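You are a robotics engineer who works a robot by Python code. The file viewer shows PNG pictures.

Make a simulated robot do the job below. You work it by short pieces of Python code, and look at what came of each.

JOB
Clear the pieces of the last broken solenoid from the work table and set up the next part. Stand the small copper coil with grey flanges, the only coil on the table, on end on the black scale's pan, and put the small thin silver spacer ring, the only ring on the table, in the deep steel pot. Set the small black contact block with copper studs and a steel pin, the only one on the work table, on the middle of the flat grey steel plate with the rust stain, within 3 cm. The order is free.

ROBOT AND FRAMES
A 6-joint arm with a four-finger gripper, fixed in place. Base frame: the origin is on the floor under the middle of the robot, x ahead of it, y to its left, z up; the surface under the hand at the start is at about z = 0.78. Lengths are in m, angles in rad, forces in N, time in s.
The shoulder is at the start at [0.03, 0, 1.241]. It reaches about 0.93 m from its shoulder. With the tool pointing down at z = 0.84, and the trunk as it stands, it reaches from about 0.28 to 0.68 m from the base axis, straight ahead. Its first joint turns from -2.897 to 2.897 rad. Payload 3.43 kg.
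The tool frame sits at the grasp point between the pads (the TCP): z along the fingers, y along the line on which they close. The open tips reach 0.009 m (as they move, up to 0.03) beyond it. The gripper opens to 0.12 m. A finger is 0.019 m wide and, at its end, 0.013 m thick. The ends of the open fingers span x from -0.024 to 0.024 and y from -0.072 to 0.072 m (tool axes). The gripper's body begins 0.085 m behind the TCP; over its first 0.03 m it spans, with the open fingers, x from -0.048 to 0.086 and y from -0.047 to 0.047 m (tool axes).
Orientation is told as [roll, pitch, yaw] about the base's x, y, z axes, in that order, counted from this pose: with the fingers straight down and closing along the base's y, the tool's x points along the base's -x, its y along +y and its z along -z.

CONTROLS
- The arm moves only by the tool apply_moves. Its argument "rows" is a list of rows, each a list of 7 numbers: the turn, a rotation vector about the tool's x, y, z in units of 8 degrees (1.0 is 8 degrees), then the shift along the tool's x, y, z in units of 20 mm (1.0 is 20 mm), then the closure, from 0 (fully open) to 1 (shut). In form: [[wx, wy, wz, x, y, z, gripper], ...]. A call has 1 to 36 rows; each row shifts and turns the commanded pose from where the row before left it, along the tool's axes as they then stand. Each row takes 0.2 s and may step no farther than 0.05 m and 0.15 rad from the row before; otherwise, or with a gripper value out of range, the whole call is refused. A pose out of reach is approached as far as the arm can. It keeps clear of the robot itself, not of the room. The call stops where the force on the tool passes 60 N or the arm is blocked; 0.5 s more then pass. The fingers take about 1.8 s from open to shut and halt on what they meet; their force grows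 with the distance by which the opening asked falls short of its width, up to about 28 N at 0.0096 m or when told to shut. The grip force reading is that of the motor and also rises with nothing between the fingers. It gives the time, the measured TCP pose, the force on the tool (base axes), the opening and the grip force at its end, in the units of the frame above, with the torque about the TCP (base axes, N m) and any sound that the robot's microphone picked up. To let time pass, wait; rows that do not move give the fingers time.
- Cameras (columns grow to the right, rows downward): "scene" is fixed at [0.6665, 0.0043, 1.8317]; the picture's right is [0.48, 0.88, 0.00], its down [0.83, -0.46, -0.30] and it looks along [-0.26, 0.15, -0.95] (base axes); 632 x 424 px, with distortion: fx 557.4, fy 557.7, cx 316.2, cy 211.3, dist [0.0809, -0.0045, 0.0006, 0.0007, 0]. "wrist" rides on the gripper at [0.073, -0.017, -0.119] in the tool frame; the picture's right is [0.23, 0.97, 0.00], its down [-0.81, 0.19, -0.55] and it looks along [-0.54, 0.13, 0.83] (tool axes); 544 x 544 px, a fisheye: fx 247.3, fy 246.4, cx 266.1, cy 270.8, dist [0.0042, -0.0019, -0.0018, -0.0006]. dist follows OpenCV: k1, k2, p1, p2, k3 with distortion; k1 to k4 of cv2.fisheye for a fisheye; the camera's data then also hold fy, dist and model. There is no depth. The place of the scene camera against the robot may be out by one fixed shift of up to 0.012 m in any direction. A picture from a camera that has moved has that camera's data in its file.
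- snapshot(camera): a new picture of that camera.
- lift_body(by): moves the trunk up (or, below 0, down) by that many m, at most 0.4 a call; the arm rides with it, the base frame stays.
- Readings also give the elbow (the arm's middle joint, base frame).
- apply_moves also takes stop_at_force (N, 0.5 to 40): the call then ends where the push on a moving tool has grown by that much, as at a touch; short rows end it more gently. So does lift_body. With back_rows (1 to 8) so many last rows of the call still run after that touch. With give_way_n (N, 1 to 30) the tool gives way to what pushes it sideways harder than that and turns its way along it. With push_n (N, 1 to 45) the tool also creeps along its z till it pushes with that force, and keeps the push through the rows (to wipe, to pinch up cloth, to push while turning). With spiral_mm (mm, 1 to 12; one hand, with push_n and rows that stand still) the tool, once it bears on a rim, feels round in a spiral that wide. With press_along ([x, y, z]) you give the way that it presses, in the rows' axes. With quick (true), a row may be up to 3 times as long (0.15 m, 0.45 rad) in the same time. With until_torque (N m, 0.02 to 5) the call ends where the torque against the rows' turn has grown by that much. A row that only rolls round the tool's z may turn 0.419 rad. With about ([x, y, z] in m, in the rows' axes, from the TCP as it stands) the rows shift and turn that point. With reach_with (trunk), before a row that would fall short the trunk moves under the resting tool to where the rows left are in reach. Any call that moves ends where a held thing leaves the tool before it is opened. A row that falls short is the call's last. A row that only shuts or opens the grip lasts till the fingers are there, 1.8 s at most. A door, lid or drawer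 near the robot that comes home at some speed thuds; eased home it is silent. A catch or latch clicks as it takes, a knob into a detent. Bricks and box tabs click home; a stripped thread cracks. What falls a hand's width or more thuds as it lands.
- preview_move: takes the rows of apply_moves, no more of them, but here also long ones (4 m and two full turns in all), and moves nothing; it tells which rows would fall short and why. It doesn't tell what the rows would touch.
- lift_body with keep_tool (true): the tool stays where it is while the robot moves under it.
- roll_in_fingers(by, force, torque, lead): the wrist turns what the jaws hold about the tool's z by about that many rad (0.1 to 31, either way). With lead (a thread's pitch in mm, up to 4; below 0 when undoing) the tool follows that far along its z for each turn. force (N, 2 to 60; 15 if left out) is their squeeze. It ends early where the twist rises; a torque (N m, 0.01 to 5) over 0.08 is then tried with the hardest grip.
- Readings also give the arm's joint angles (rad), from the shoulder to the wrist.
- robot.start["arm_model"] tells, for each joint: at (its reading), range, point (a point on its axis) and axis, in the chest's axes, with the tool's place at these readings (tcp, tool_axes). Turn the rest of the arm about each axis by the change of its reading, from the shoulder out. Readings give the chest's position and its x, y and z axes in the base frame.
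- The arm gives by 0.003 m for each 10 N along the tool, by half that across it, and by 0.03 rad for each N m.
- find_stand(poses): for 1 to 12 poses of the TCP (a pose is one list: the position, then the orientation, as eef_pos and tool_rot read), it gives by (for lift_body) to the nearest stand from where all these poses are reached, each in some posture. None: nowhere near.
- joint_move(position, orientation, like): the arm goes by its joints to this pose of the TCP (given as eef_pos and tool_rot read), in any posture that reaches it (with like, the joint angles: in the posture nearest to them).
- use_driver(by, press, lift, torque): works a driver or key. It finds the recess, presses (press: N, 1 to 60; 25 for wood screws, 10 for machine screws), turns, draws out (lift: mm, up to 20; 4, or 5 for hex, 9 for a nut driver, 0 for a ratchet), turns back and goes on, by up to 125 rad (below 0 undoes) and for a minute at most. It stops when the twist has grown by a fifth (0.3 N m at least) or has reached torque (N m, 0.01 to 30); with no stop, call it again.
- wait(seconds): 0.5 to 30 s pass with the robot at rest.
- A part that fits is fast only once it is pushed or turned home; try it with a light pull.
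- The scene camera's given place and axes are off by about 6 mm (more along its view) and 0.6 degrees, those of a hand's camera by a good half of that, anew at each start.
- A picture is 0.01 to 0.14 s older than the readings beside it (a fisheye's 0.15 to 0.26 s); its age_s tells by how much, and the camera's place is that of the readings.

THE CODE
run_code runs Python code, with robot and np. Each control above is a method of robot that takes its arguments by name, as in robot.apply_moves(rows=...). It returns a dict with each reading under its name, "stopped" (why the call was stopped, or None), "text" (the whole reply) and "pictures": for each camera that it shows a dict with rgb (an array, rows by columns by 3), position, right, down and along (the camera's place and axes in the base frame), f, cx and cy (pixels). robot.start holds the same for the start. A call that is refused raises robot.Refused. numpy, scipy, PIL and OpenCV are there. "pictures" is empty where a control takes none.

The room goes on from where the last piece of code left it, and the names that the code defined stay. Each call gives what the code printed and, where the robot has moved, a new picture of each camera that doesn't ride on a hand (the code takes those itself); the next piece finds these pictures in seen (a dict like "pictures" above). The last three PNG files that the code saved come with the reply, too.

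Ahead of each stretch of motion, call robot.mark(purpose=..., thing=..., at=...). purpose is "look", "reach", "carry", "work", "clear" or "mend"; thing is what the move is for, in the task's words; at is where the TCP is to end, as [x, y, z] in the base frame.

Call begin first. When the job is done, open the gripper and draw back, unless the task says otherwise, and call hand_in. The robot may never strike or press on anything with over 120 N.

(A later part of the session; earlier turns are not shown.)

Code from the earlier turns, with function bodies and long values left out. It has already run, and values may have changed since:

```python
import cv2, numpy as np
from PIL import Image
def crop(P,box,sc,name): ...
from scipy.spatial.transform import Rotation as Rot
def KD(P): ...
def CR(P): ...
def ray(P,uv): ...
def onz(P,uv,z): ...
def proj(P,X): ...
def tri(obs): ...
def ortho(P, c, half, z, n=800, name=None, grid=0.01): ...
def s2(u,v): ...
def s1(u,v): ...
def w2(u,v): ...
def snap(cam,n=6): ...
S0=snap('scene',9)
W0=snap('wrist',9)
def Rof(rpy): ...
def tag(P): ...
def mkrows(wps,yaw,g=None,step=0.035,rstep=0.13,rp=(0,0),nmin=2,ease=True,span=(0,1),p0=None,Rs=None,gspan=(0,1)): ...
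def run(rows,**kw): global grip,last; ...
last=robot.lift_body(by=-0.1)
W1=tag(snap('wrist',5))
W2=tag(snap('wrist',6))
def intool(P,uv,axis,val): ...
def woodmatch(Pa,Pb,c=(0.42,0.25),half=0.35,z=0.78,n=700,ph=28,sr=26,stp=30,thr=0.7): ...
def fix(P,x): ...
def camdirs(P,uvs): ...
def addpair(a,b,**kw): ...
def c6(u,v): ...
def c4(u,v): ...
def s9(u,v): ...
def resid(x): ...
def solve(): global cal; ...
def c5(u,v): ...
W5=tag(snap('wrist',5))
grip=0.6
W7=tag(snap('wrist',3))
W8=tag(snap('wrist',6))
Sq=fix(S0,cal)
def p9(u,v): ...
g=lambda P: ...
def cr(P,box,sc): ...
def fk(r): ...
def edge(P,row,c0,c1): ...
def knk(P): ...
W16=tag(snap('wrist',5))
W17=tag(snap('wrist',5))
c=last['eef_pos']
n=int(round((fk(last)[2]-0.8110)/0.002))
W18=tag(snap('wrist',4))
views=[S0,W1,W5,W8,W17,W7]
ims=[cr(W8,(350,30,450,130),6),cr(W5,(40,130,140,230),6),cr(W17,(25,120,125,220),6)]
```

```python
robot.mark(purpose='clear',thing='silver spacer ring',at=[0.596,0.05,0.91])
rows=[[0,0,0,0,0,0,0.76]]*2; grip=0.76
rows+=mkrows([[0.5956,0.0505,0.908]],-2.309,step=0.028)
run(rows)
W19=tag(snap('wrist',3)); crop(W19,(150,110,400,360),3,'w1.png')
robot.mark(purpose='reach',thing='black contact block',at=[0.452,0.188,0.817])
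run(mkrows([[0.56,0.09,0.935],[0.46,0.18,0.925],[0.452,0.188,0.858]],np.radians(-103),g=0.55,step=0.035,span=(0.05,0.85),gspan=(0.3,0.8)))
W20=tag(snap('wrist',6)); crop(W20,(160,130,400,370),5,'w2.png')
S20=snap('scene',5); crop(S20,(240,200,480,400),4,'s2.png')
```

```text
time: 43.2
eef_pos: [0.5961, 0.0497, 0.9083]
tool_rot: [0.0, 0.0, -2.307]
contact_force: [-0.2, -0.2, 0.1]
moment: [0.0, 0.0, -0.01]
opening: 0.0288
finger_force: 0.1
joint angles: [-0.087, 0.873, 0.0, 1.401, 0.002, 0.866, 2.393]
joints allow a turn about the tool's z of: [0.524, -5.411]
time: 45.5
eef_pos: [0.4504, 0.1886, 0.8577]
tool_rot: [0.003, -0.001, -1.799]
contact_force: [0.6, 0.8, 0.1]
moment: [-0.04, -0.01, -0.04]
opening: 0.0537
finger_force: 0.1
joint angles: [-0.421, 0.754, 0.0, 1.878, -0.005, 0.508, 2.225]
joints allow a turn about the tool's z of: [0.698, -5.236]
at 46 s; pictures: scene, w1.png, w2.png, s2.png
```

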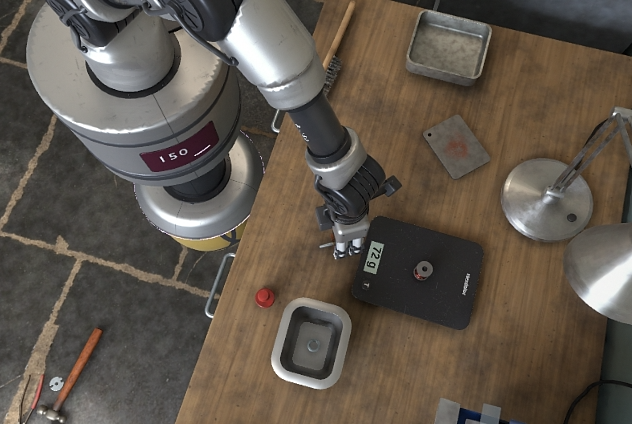

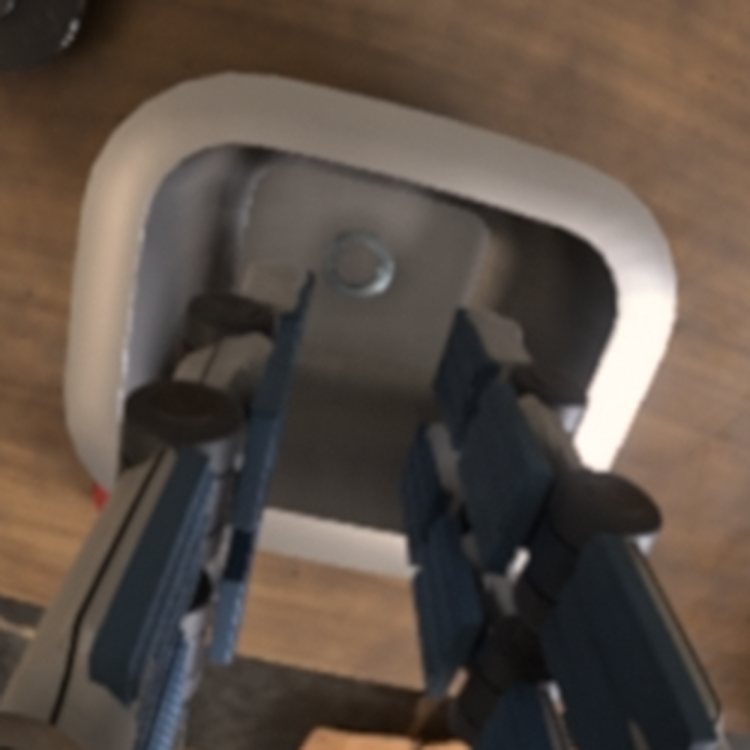

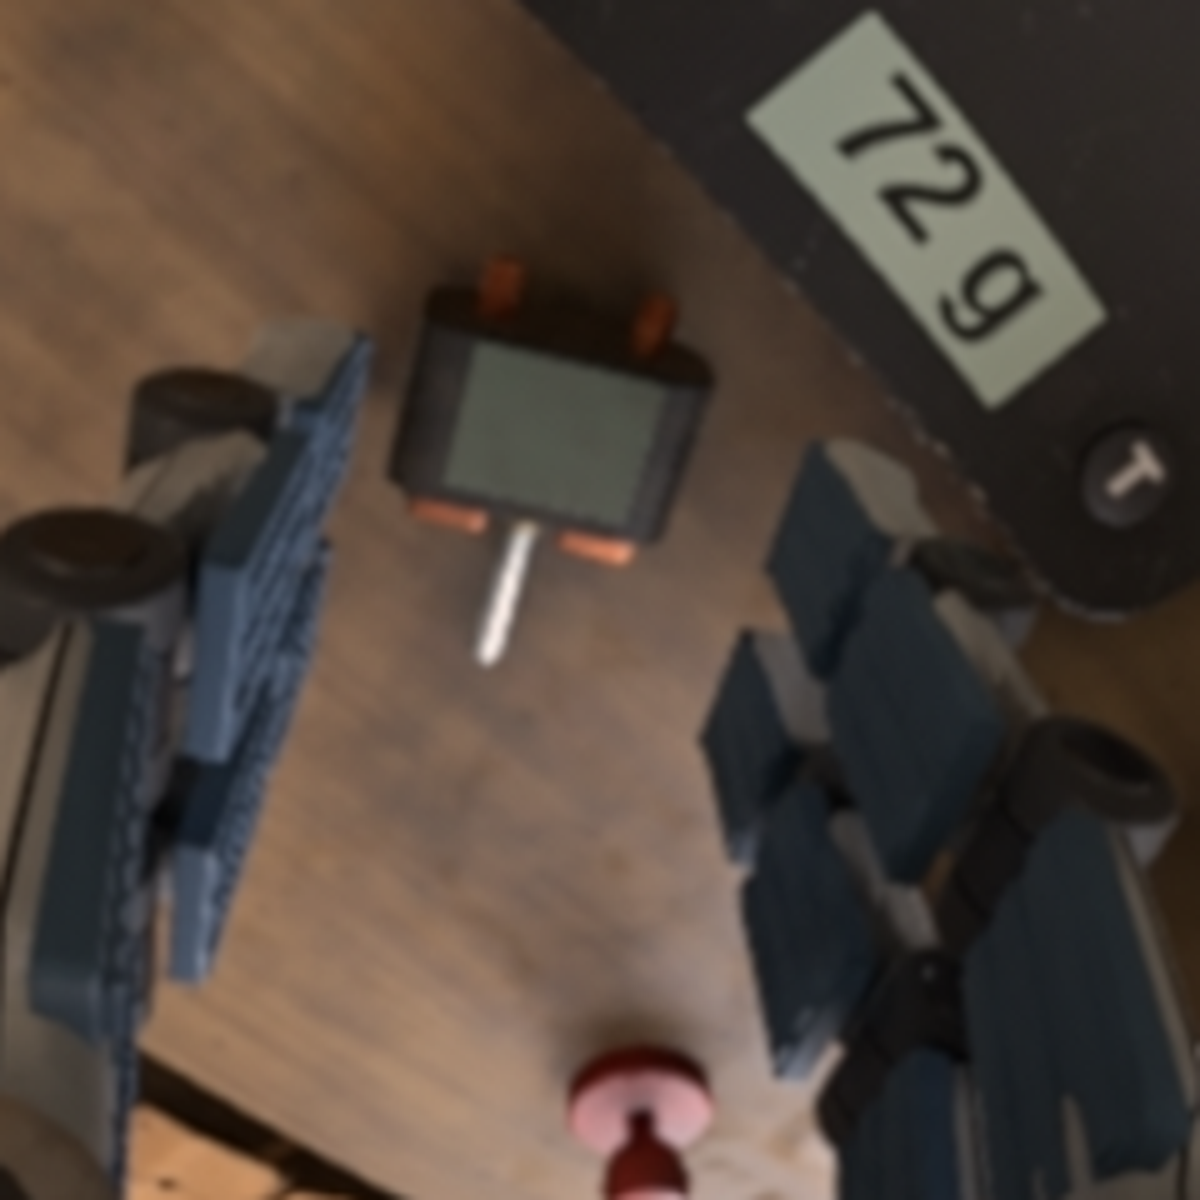

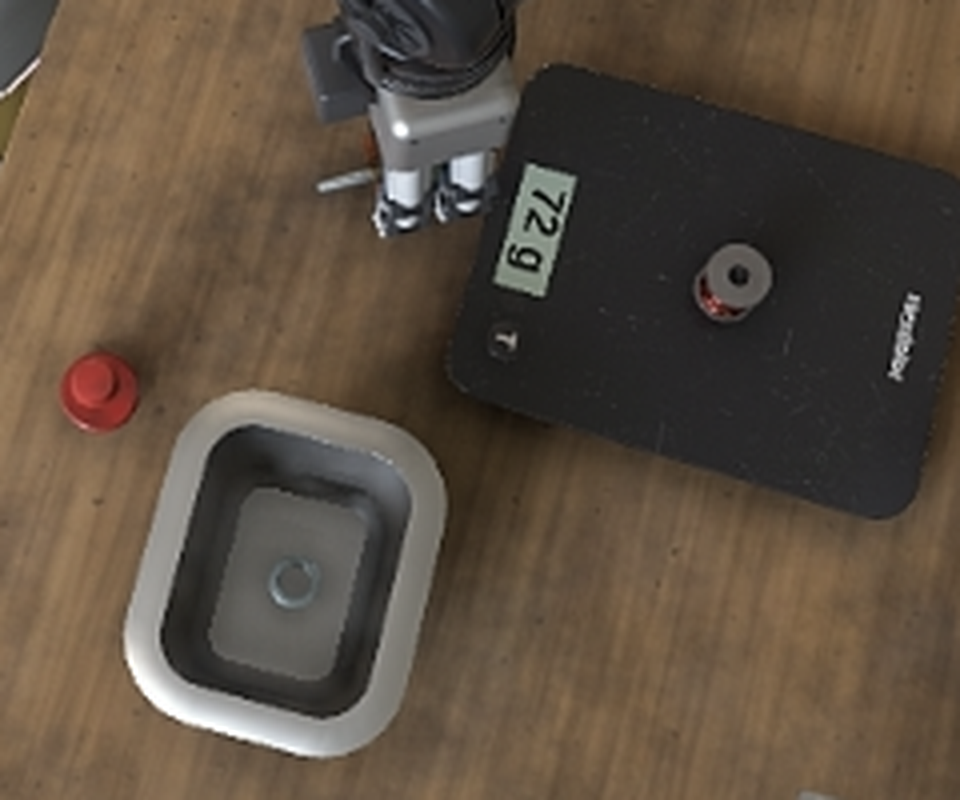

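```python
allW=[globals()['W%d'%i] for i in range(21)]
cp=np.mean([P['R'].T@(P['position']-P['tcp']) for P in allW],0); cRm=Rot.from_matrix([P['R'].T@CR(P) for P in allW]).mean().as_matrix()
TC=dict(W20,position=cp,right=cRm[:,0],down=cRm[:,1],along=cRm[:,2],R=np.eye(3),tcp=np.zeros(3)); TC=fix(TC,cal)
def d5(u,v): return (160+(u+.5)/5-.5,130+(v+.5)/5-.5)
print(fk(last))
L=np.array([onz(TC,d5(*uv),0.858-0.808) for uv in [(476,341),(664,386),(626,524),(442,481)]]); print(L,L.mean(0))
print('ends',[onz(TC,d5(*uv),0.858-0.802) for uv in [(425,315),(390,472),(716,380),(664,535)]])
print('scale edge',[onz(TC,d5(*uv),0.858-0.80) for uv in [(665,150),(795,290),(900,410)]])
print('finger',[intool(TC,d5(*uv),0,0.024) for uv in [(373,340),(815,441),(880,450),(935,520),(1035,585)]])
ims=[ortho(fix(P,cal),(0.39,0.49),0.09,0.786,600,None,0.02) for P in (S0,W0,W2)]
Image.fromarray(np.hstack(ims)).save('o.png')
```

```text
[0.451  0.1878 0.8591]
[[ 0.0179 -0.014   0.05  ]
 [ 0.0177  0.0132  0.05  ]
 [-0.0046  0.0138  0.05  ]
 [-0.0042 -0.0141  0.05  ]] [ 0.0067 -0.0003  0.05  ]
ends [array([ 0.0183, -0.0218,  0.056 ]), array([-0.0071, -0.022 ,  0.056 ]), array([0.0188, 0.0215, 0.056 ]), array([-0.0075,  0.0212,  0.056 ])]
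scale edge [array([0.0495, 0.0052, 0.058 ]), array([0.0348, 0.0291, 0.058 ]), array([0.0214, 0.0509, 0.058 ])]
finger [array([ 0.024 , -0.0262,  0.0211]), array([0.024 , 0.028 , 0.0225]), array([0.024 , 0.0378, 0.0262]), array([0.024 , 0.0392, 0.006 ]), array([ 0.024 ,  0.0481, -0.0053])]
at 46 s; pictures: o.png
```

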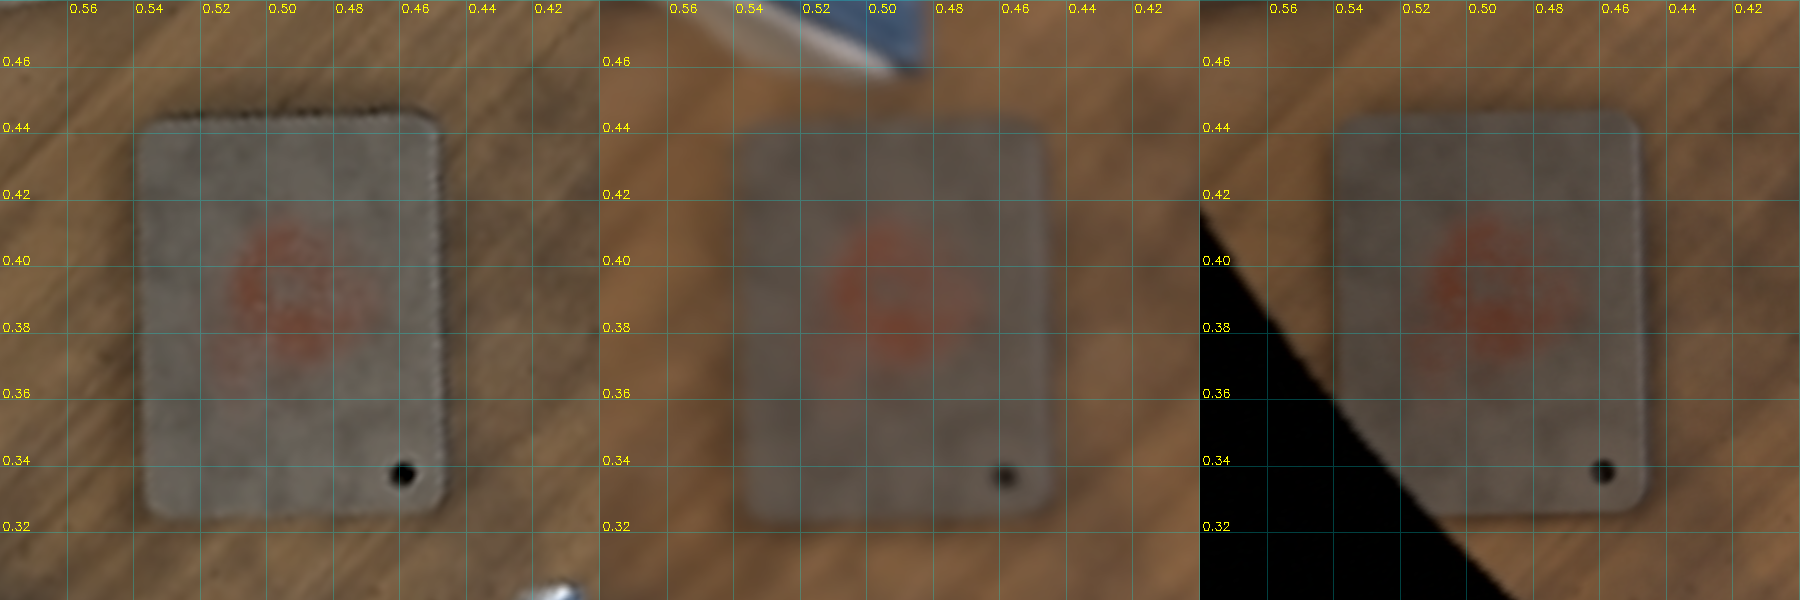

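```python
rows=[[0,0,0,1.5/20,-1/20,8/20,grip],[0,0,0,1.5/20,-1/20,10/20,grip]]+[[0,0,0,0,0,d/20,grip] for d in (10,8,4)]
run(rows,stop_at_force=3); print(fk(last))
W21=tag(snap('wrist',5)); crop(W21,(160,130,400,370),5,'w2.png')
```

```text
time: 47.6
eef_pos: [0.451, 0.1914, 0.8168]
tool_rot: [0.002, 0.0, -1.801]
contact_force: [-0.3, -0.1, 0.9]
moment: [-0.03, -0.02, -0.03]
opening: 0.0537
finger_force: 0.0
joint angles: [-0.428, 0.85, 0.0, 1.854, -0.003, 0.436, 2.231]
joints allow a turn about the tool's z of: [0.698, -5.236]
[0.4508 0.1916 0.8192]
at 48 s; pictures: scene, w2.png
```

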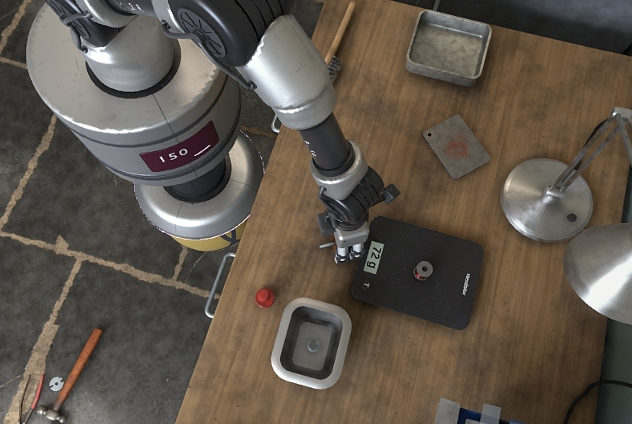

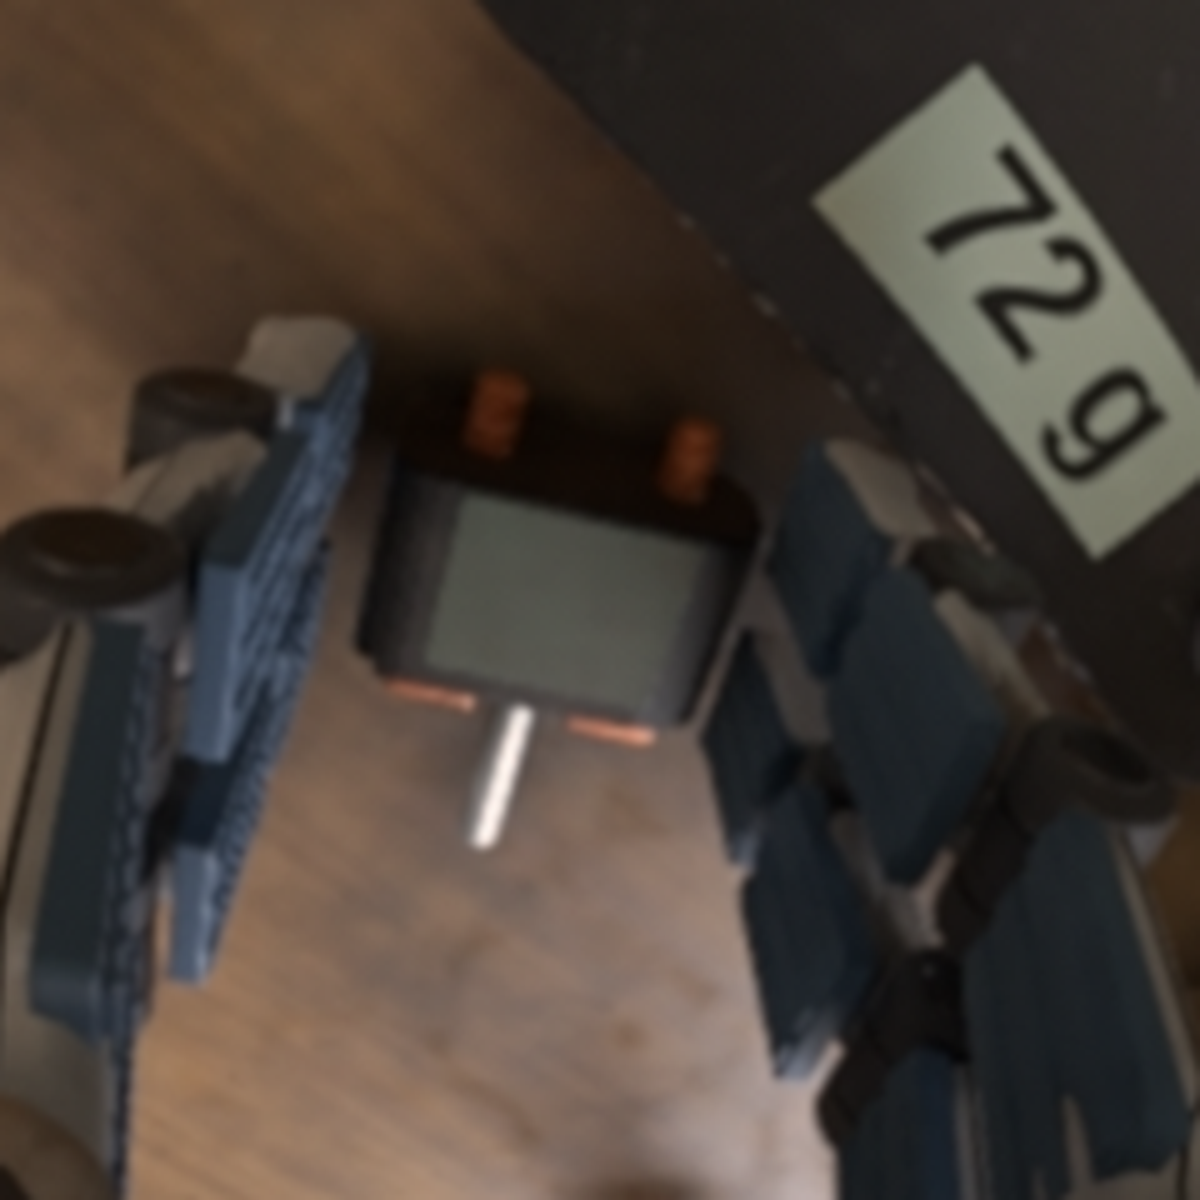

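```python
L=np.array([onz(TC,d5(*uv),0.010) for uv in [(464,489),(707,546),(656,713),(425,662)]]); print(L.mean(0))
run([[0,0,0,0,0.05,0.05,0.62],[0,0,0,0,0.04,0,0.68],[0,0,0,0,0,0,0.72],[0,0,0,0,0,0,0.72],[0,0,0,0,0,0,0.72]]); print(fk(last)); zg=fk(last)[2]
W22=tag(snap('wrist',5)); crop(W22,(160,130,400,370),5,'w2.png')
```

```text
[0.0008 0.0021 0.01  ]
time: 49.1
eef_pos: [0.4521, 0.1913, 0.8175]
tool_rot: [0.0, 0.0, -1.801]
contact_force: [-0.7, 0.4, 2.4]
mean force: [-0.48, -0.02, 2.53]
moment: [0.0, -0.02, -0.03]
opening: 0.046
finger_force: 27.7
joint angles: [-0.426, 0.855, 0.0, 1.848, -0.005, 0.438, 2.231]
joints allow a turn about the tool's z of: [0.698, -5.236]
[0.4522 0.191  0.8179]
at 49 s; pictures: scene, w2.png
```

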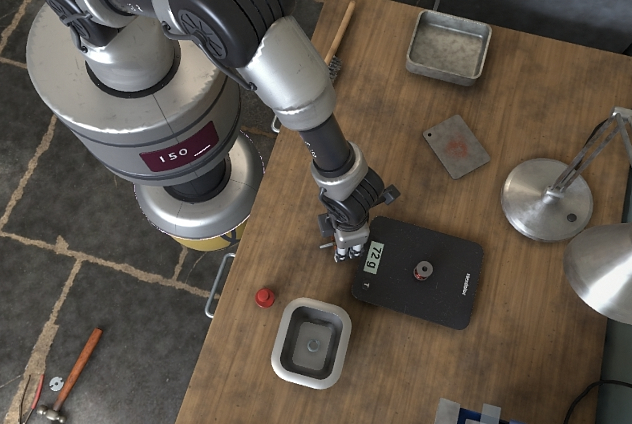

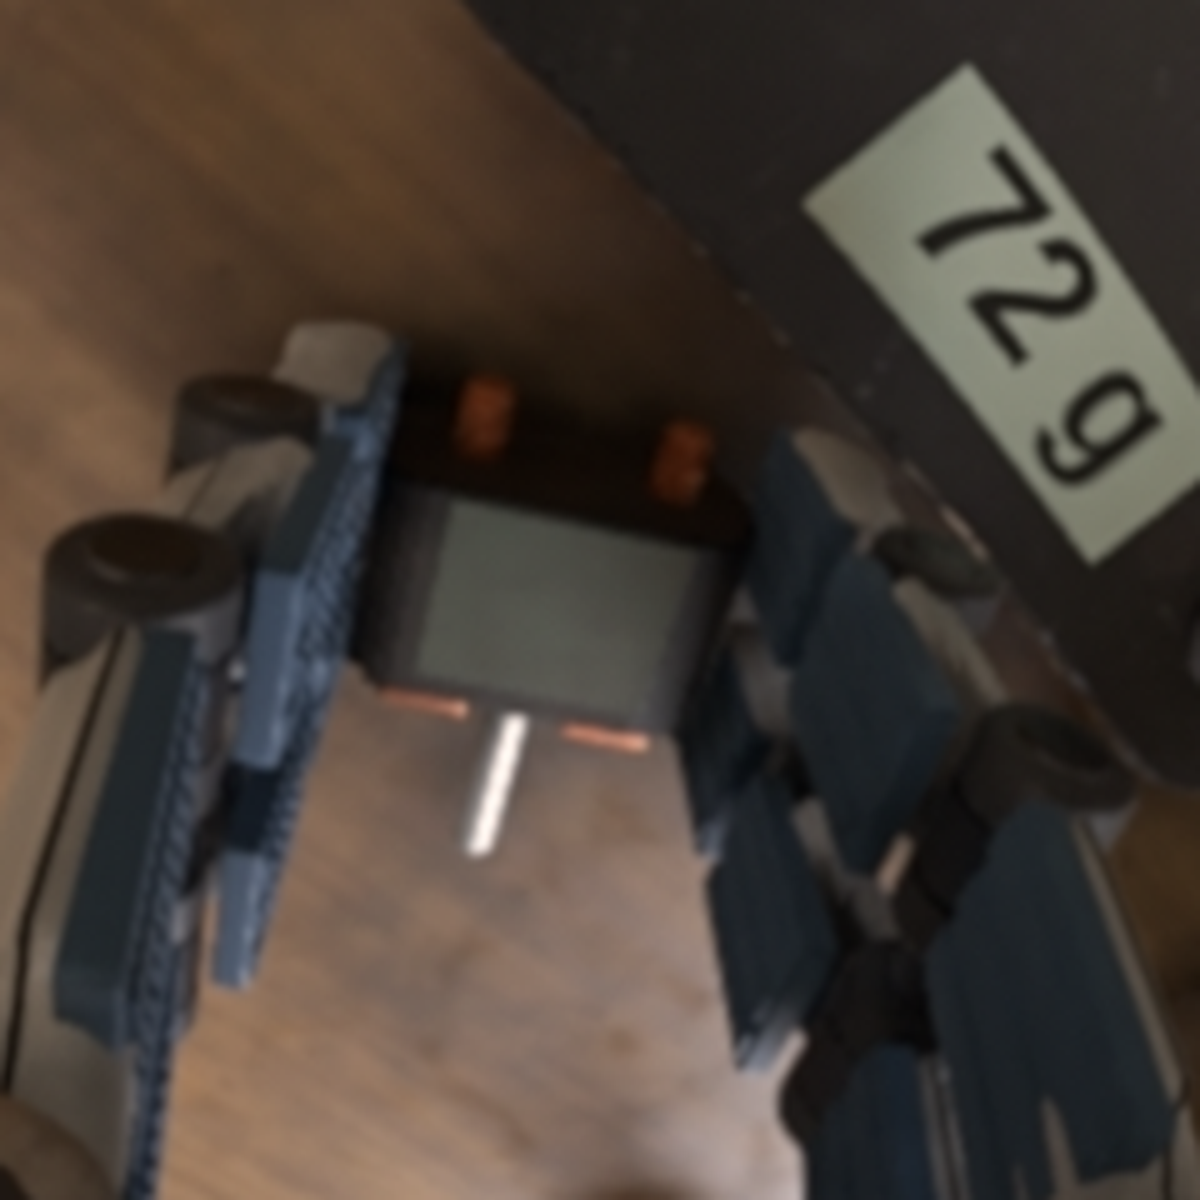

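```python
print([onz(Sq,(615,110),z) for z in (1.0,1.1,1.2)])
robot.mark(purpose='carry',thing='black contact block',at=[0.385,0.495,0.822])
run(mkrows([[0.4521,0.1913,0.89],[0.42,0.34,0.895],[0.385,0.495,0.885],[0.385,0.495,0.831]],np.radians(-90),step=0.04,span=(0.15,0.85))); print(fk(last))
W23=tag(snap('wrist',5)); crop(W23,(120,90,440,410),3,'w2.png')
```

```text
[array([0.5132, 0.6512, 1.    ]), array([0.5329, 0.5744, 1.1   ]), array([0.5527, 0.4975, 1.2   ])]
time: 52.4
eef_pos: [0.3841, 0.4971, 0.8311]
tool_rot: [0.0, -0.002, -1.57]
contact_force: [0.1, -0.3, -0.9]
moment: [0.02, 0.0, -0.02]
opening: 0.046
finger_force: 27.0
joint angles: [-0.949, 1.127, 0.0, 1.138, 0.002, 0.88, 2.52]
joints allow a turn about the tool's z of: [0.349, -5.411]
[0.3844 0.4951 0.8316]
at 52 s; pictures: scene, w2.png
```

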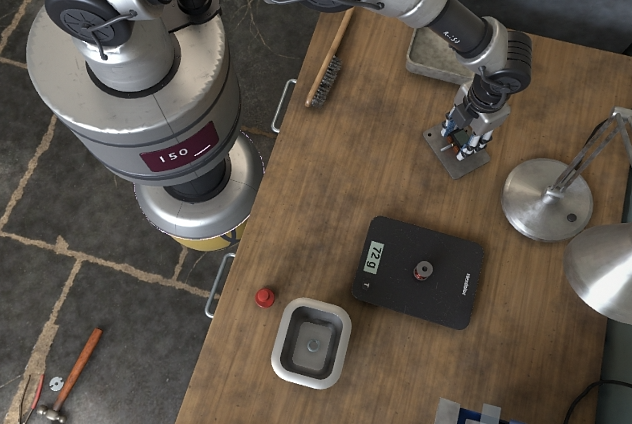

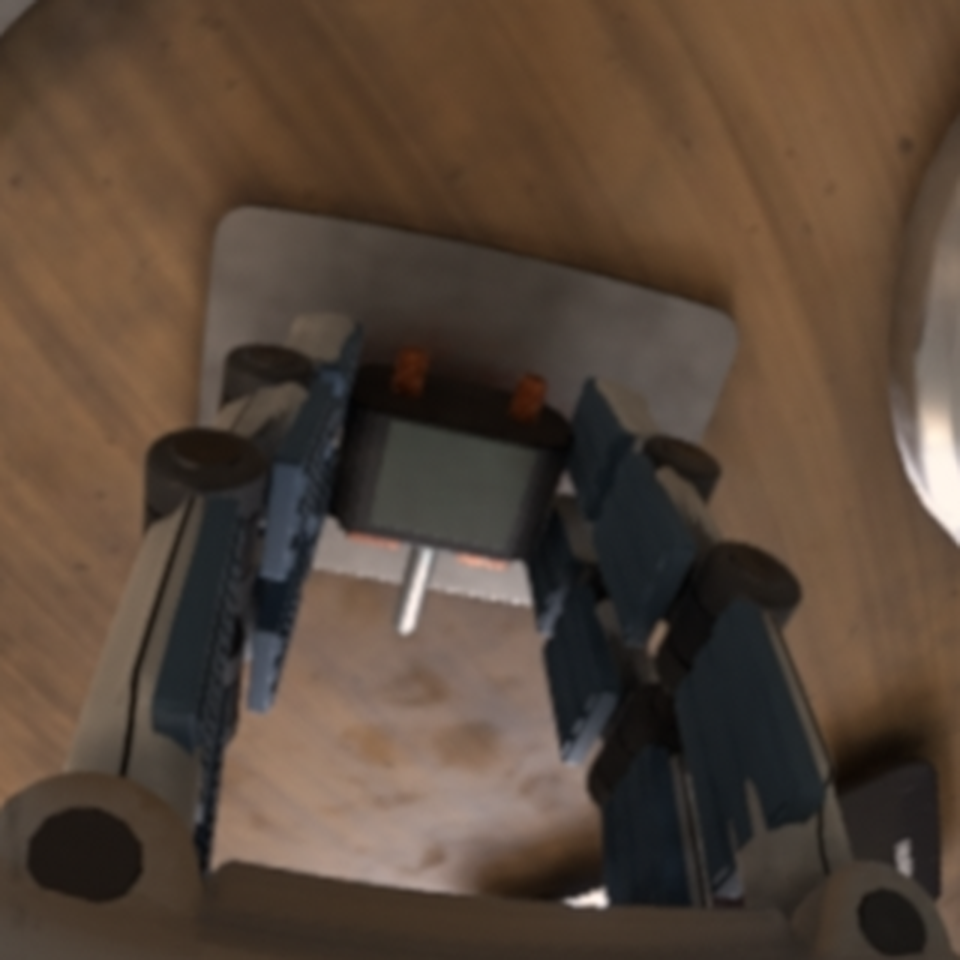

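```python
run([[0,0,0,0,0,d/20,grip] for d in (3,2.5,2,1.5,1.5,1.5,1.5,1.5)],stop_at_force=2.5); print(fk(last))
```

```text
time: 53.9
eef_pos: [0.385, 0.4946, 0.8229]
tool_rot: [0.0, -0.002, -1.572]
contact_force: [1.0, 0.2, 1.0]
moment: [0.01, -0.01, -0.01]
opening: 0.046
finger_force: 27.2
joint angles: [-0.948, 1.141, 0.0, 1.134, 0.002, 0.869, 2.519]
joints allow a turn about the tool's z of: [0.349, -5.411]
stopped in row 5: the force on the tool changed by as much as was asked; the commanded pose now lies on the row's line, as far along as the tool got
[0.3849 0.4948 0.8241]
at 54 s; pictures: scene
```

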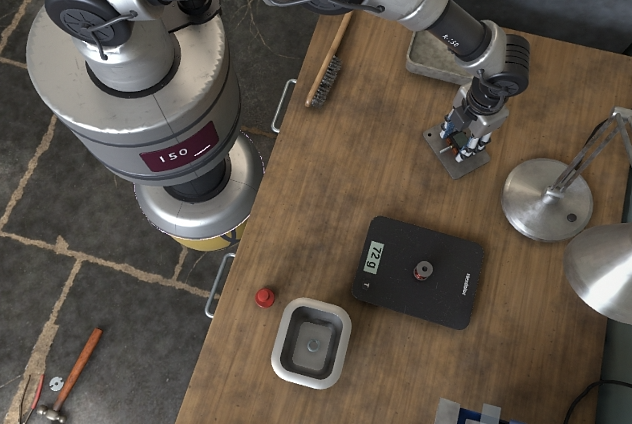

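```python
robot.mark(purpose='clear',thing='black contact block',at=[0.345,0.445,0.97])
rows=[[0,0,0,0,0,0,g] for g in (0.6,0.5,0.45)]; grip=0.45
rows+=mkrows([[0.385,0.4946,0.92],[0.345,0.445,0.97]],-1.572,g=0.0,step=0.03,gspan=(0.1,1))
run(rows)
W24=tag(snap('wrist',5)); S24=snap('scene',6)
ims=[ortho(fix(P,cal),(0.385,0.492),0.08,z,600,None,0.02) for P,z in ((S24,0.787),(S24,0.814),(W24,0.814))]
Image.fromarray(np.hstack(ims)).save('o.png')
crop(S24,(220,0,632,424),3,'s2.png')
Image.fromarray(np.uint8(np.clip(np.abs(S24['rgb'].astype(int)-S0['rgb'])*4,0,255))).resize((1264,848)).save('d.png')
```

```text
time: 57.0
eef_pos: [0.3448, 0.446, 0.9695]
tool_rot: [0.002, -0.001, -1.57]
contact_force: [0.2, 0.1, -0.3]
moment: [0.0, 0.01, -0.03]
opening: 0.1202
finger_force: 0.2
joint angles: [-0.956, 0.721, 0.0, 1.485, 0.0, 0.935, 2.529]
joints allow a turn about the tool's z of: [0.349, -5.411]
at 57 s; pictures: scene, o.png, s2.png, d.png
```

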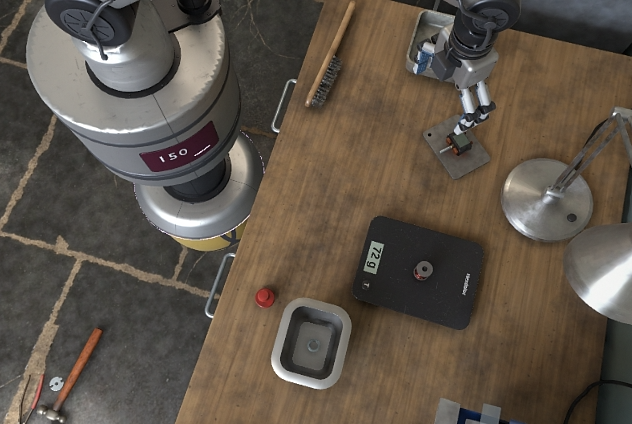

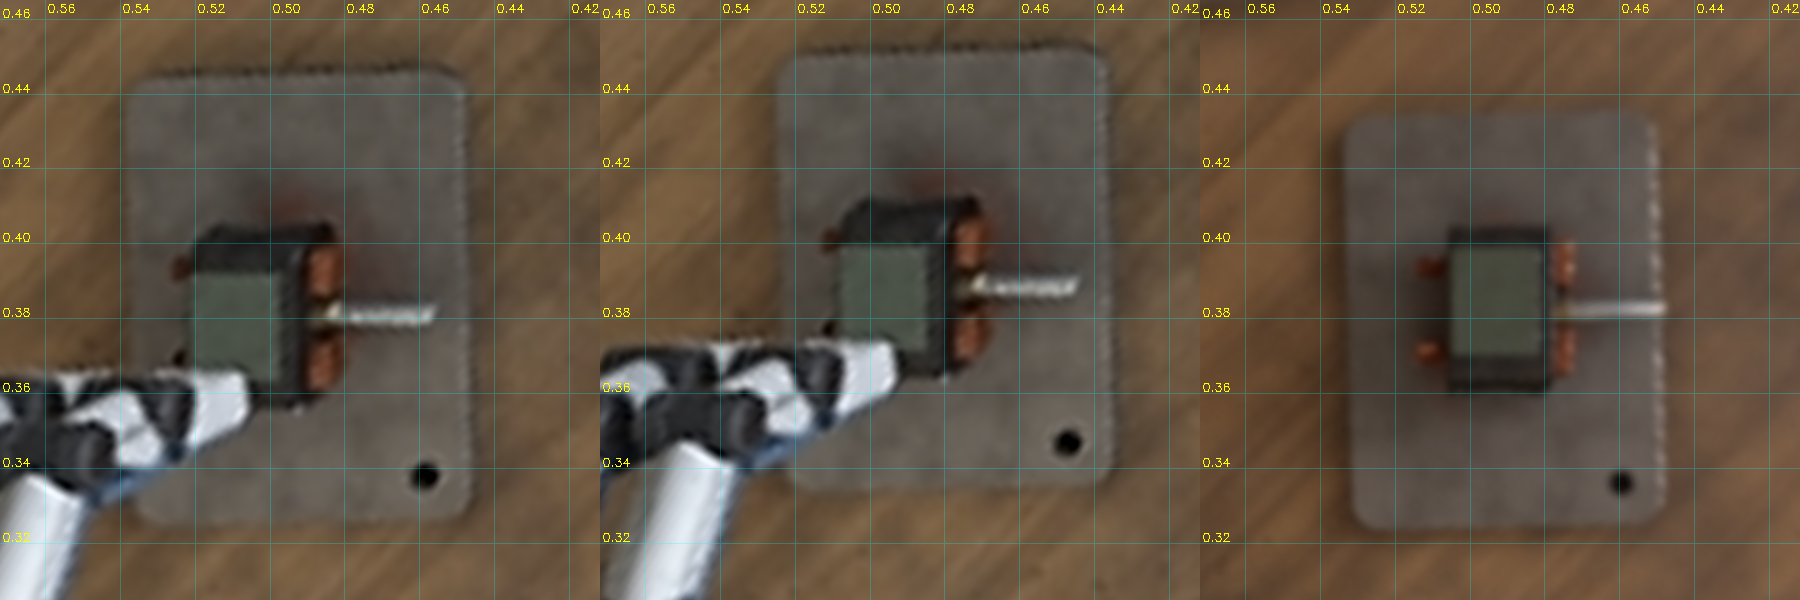

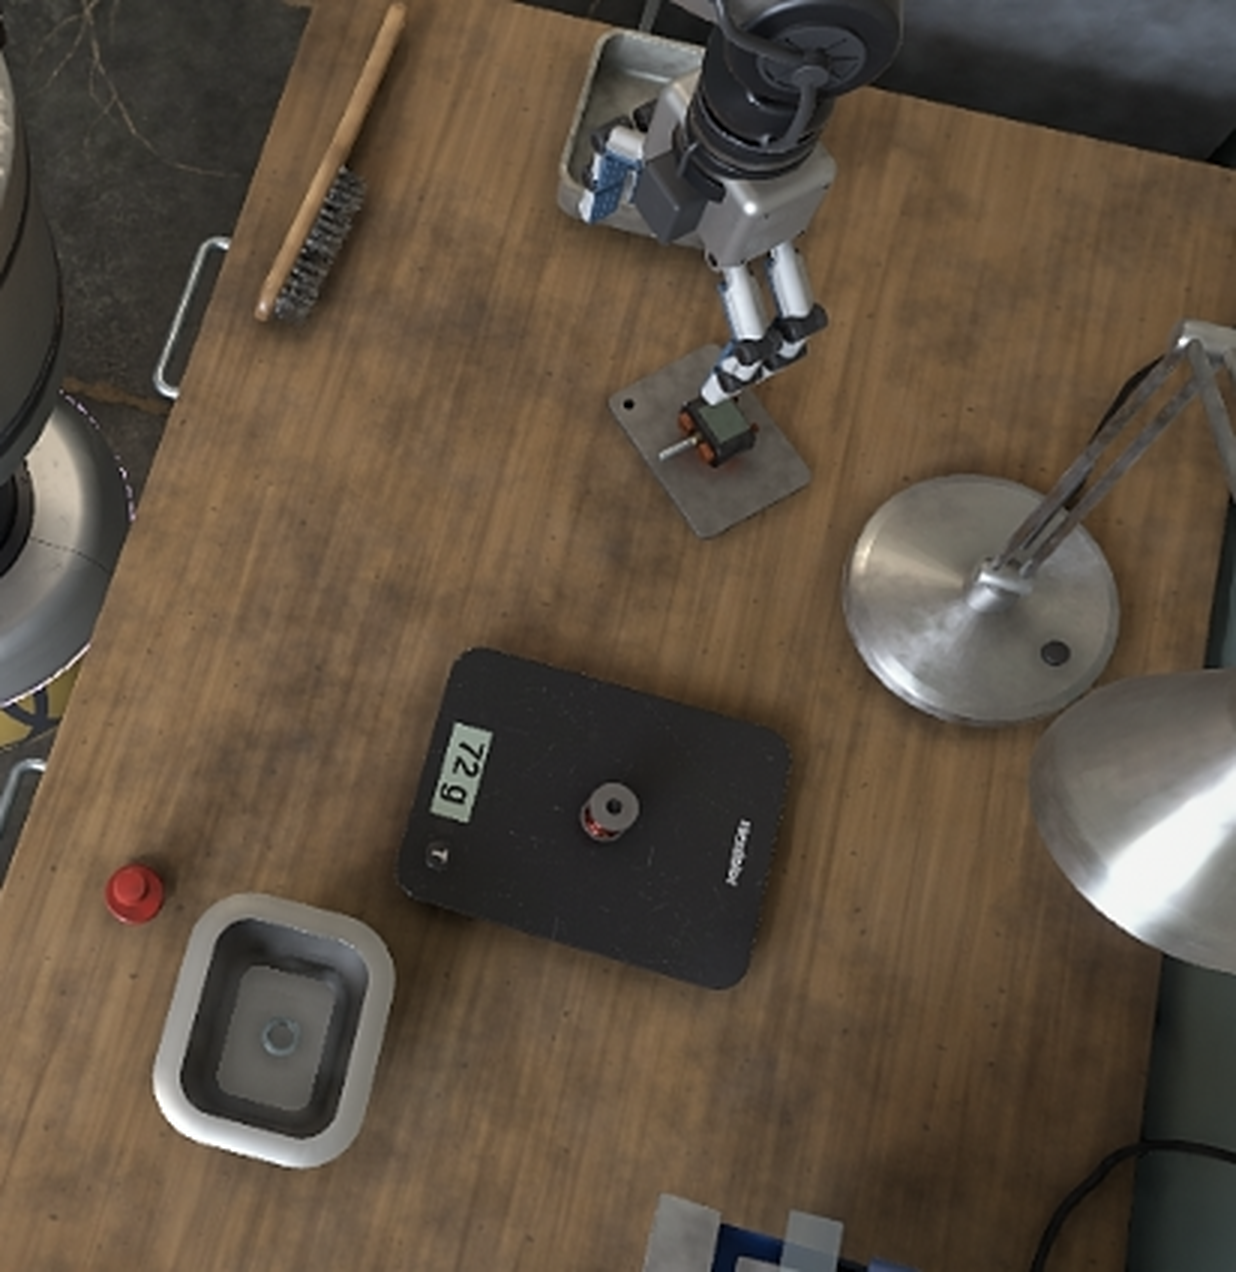

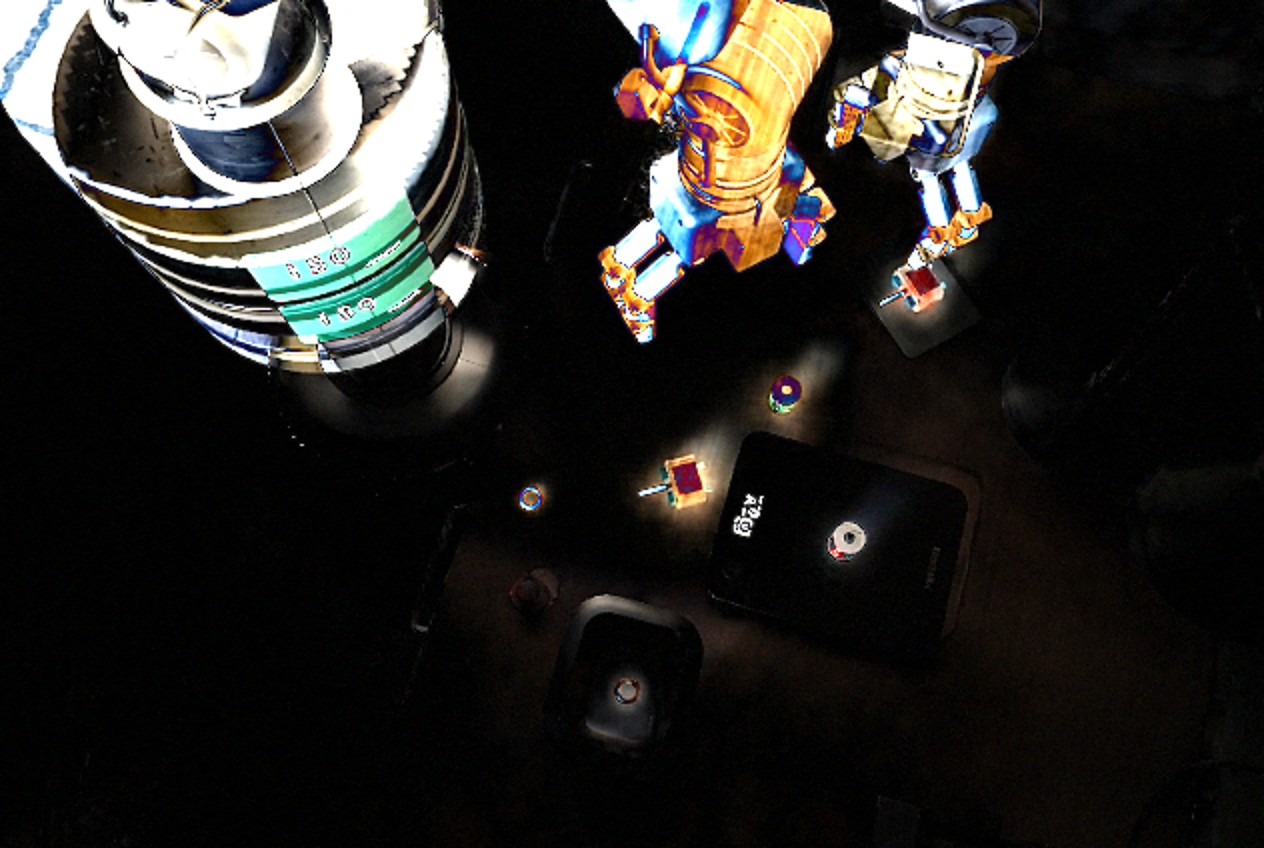

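Request:
hand_in()

```text
Handed in.
```

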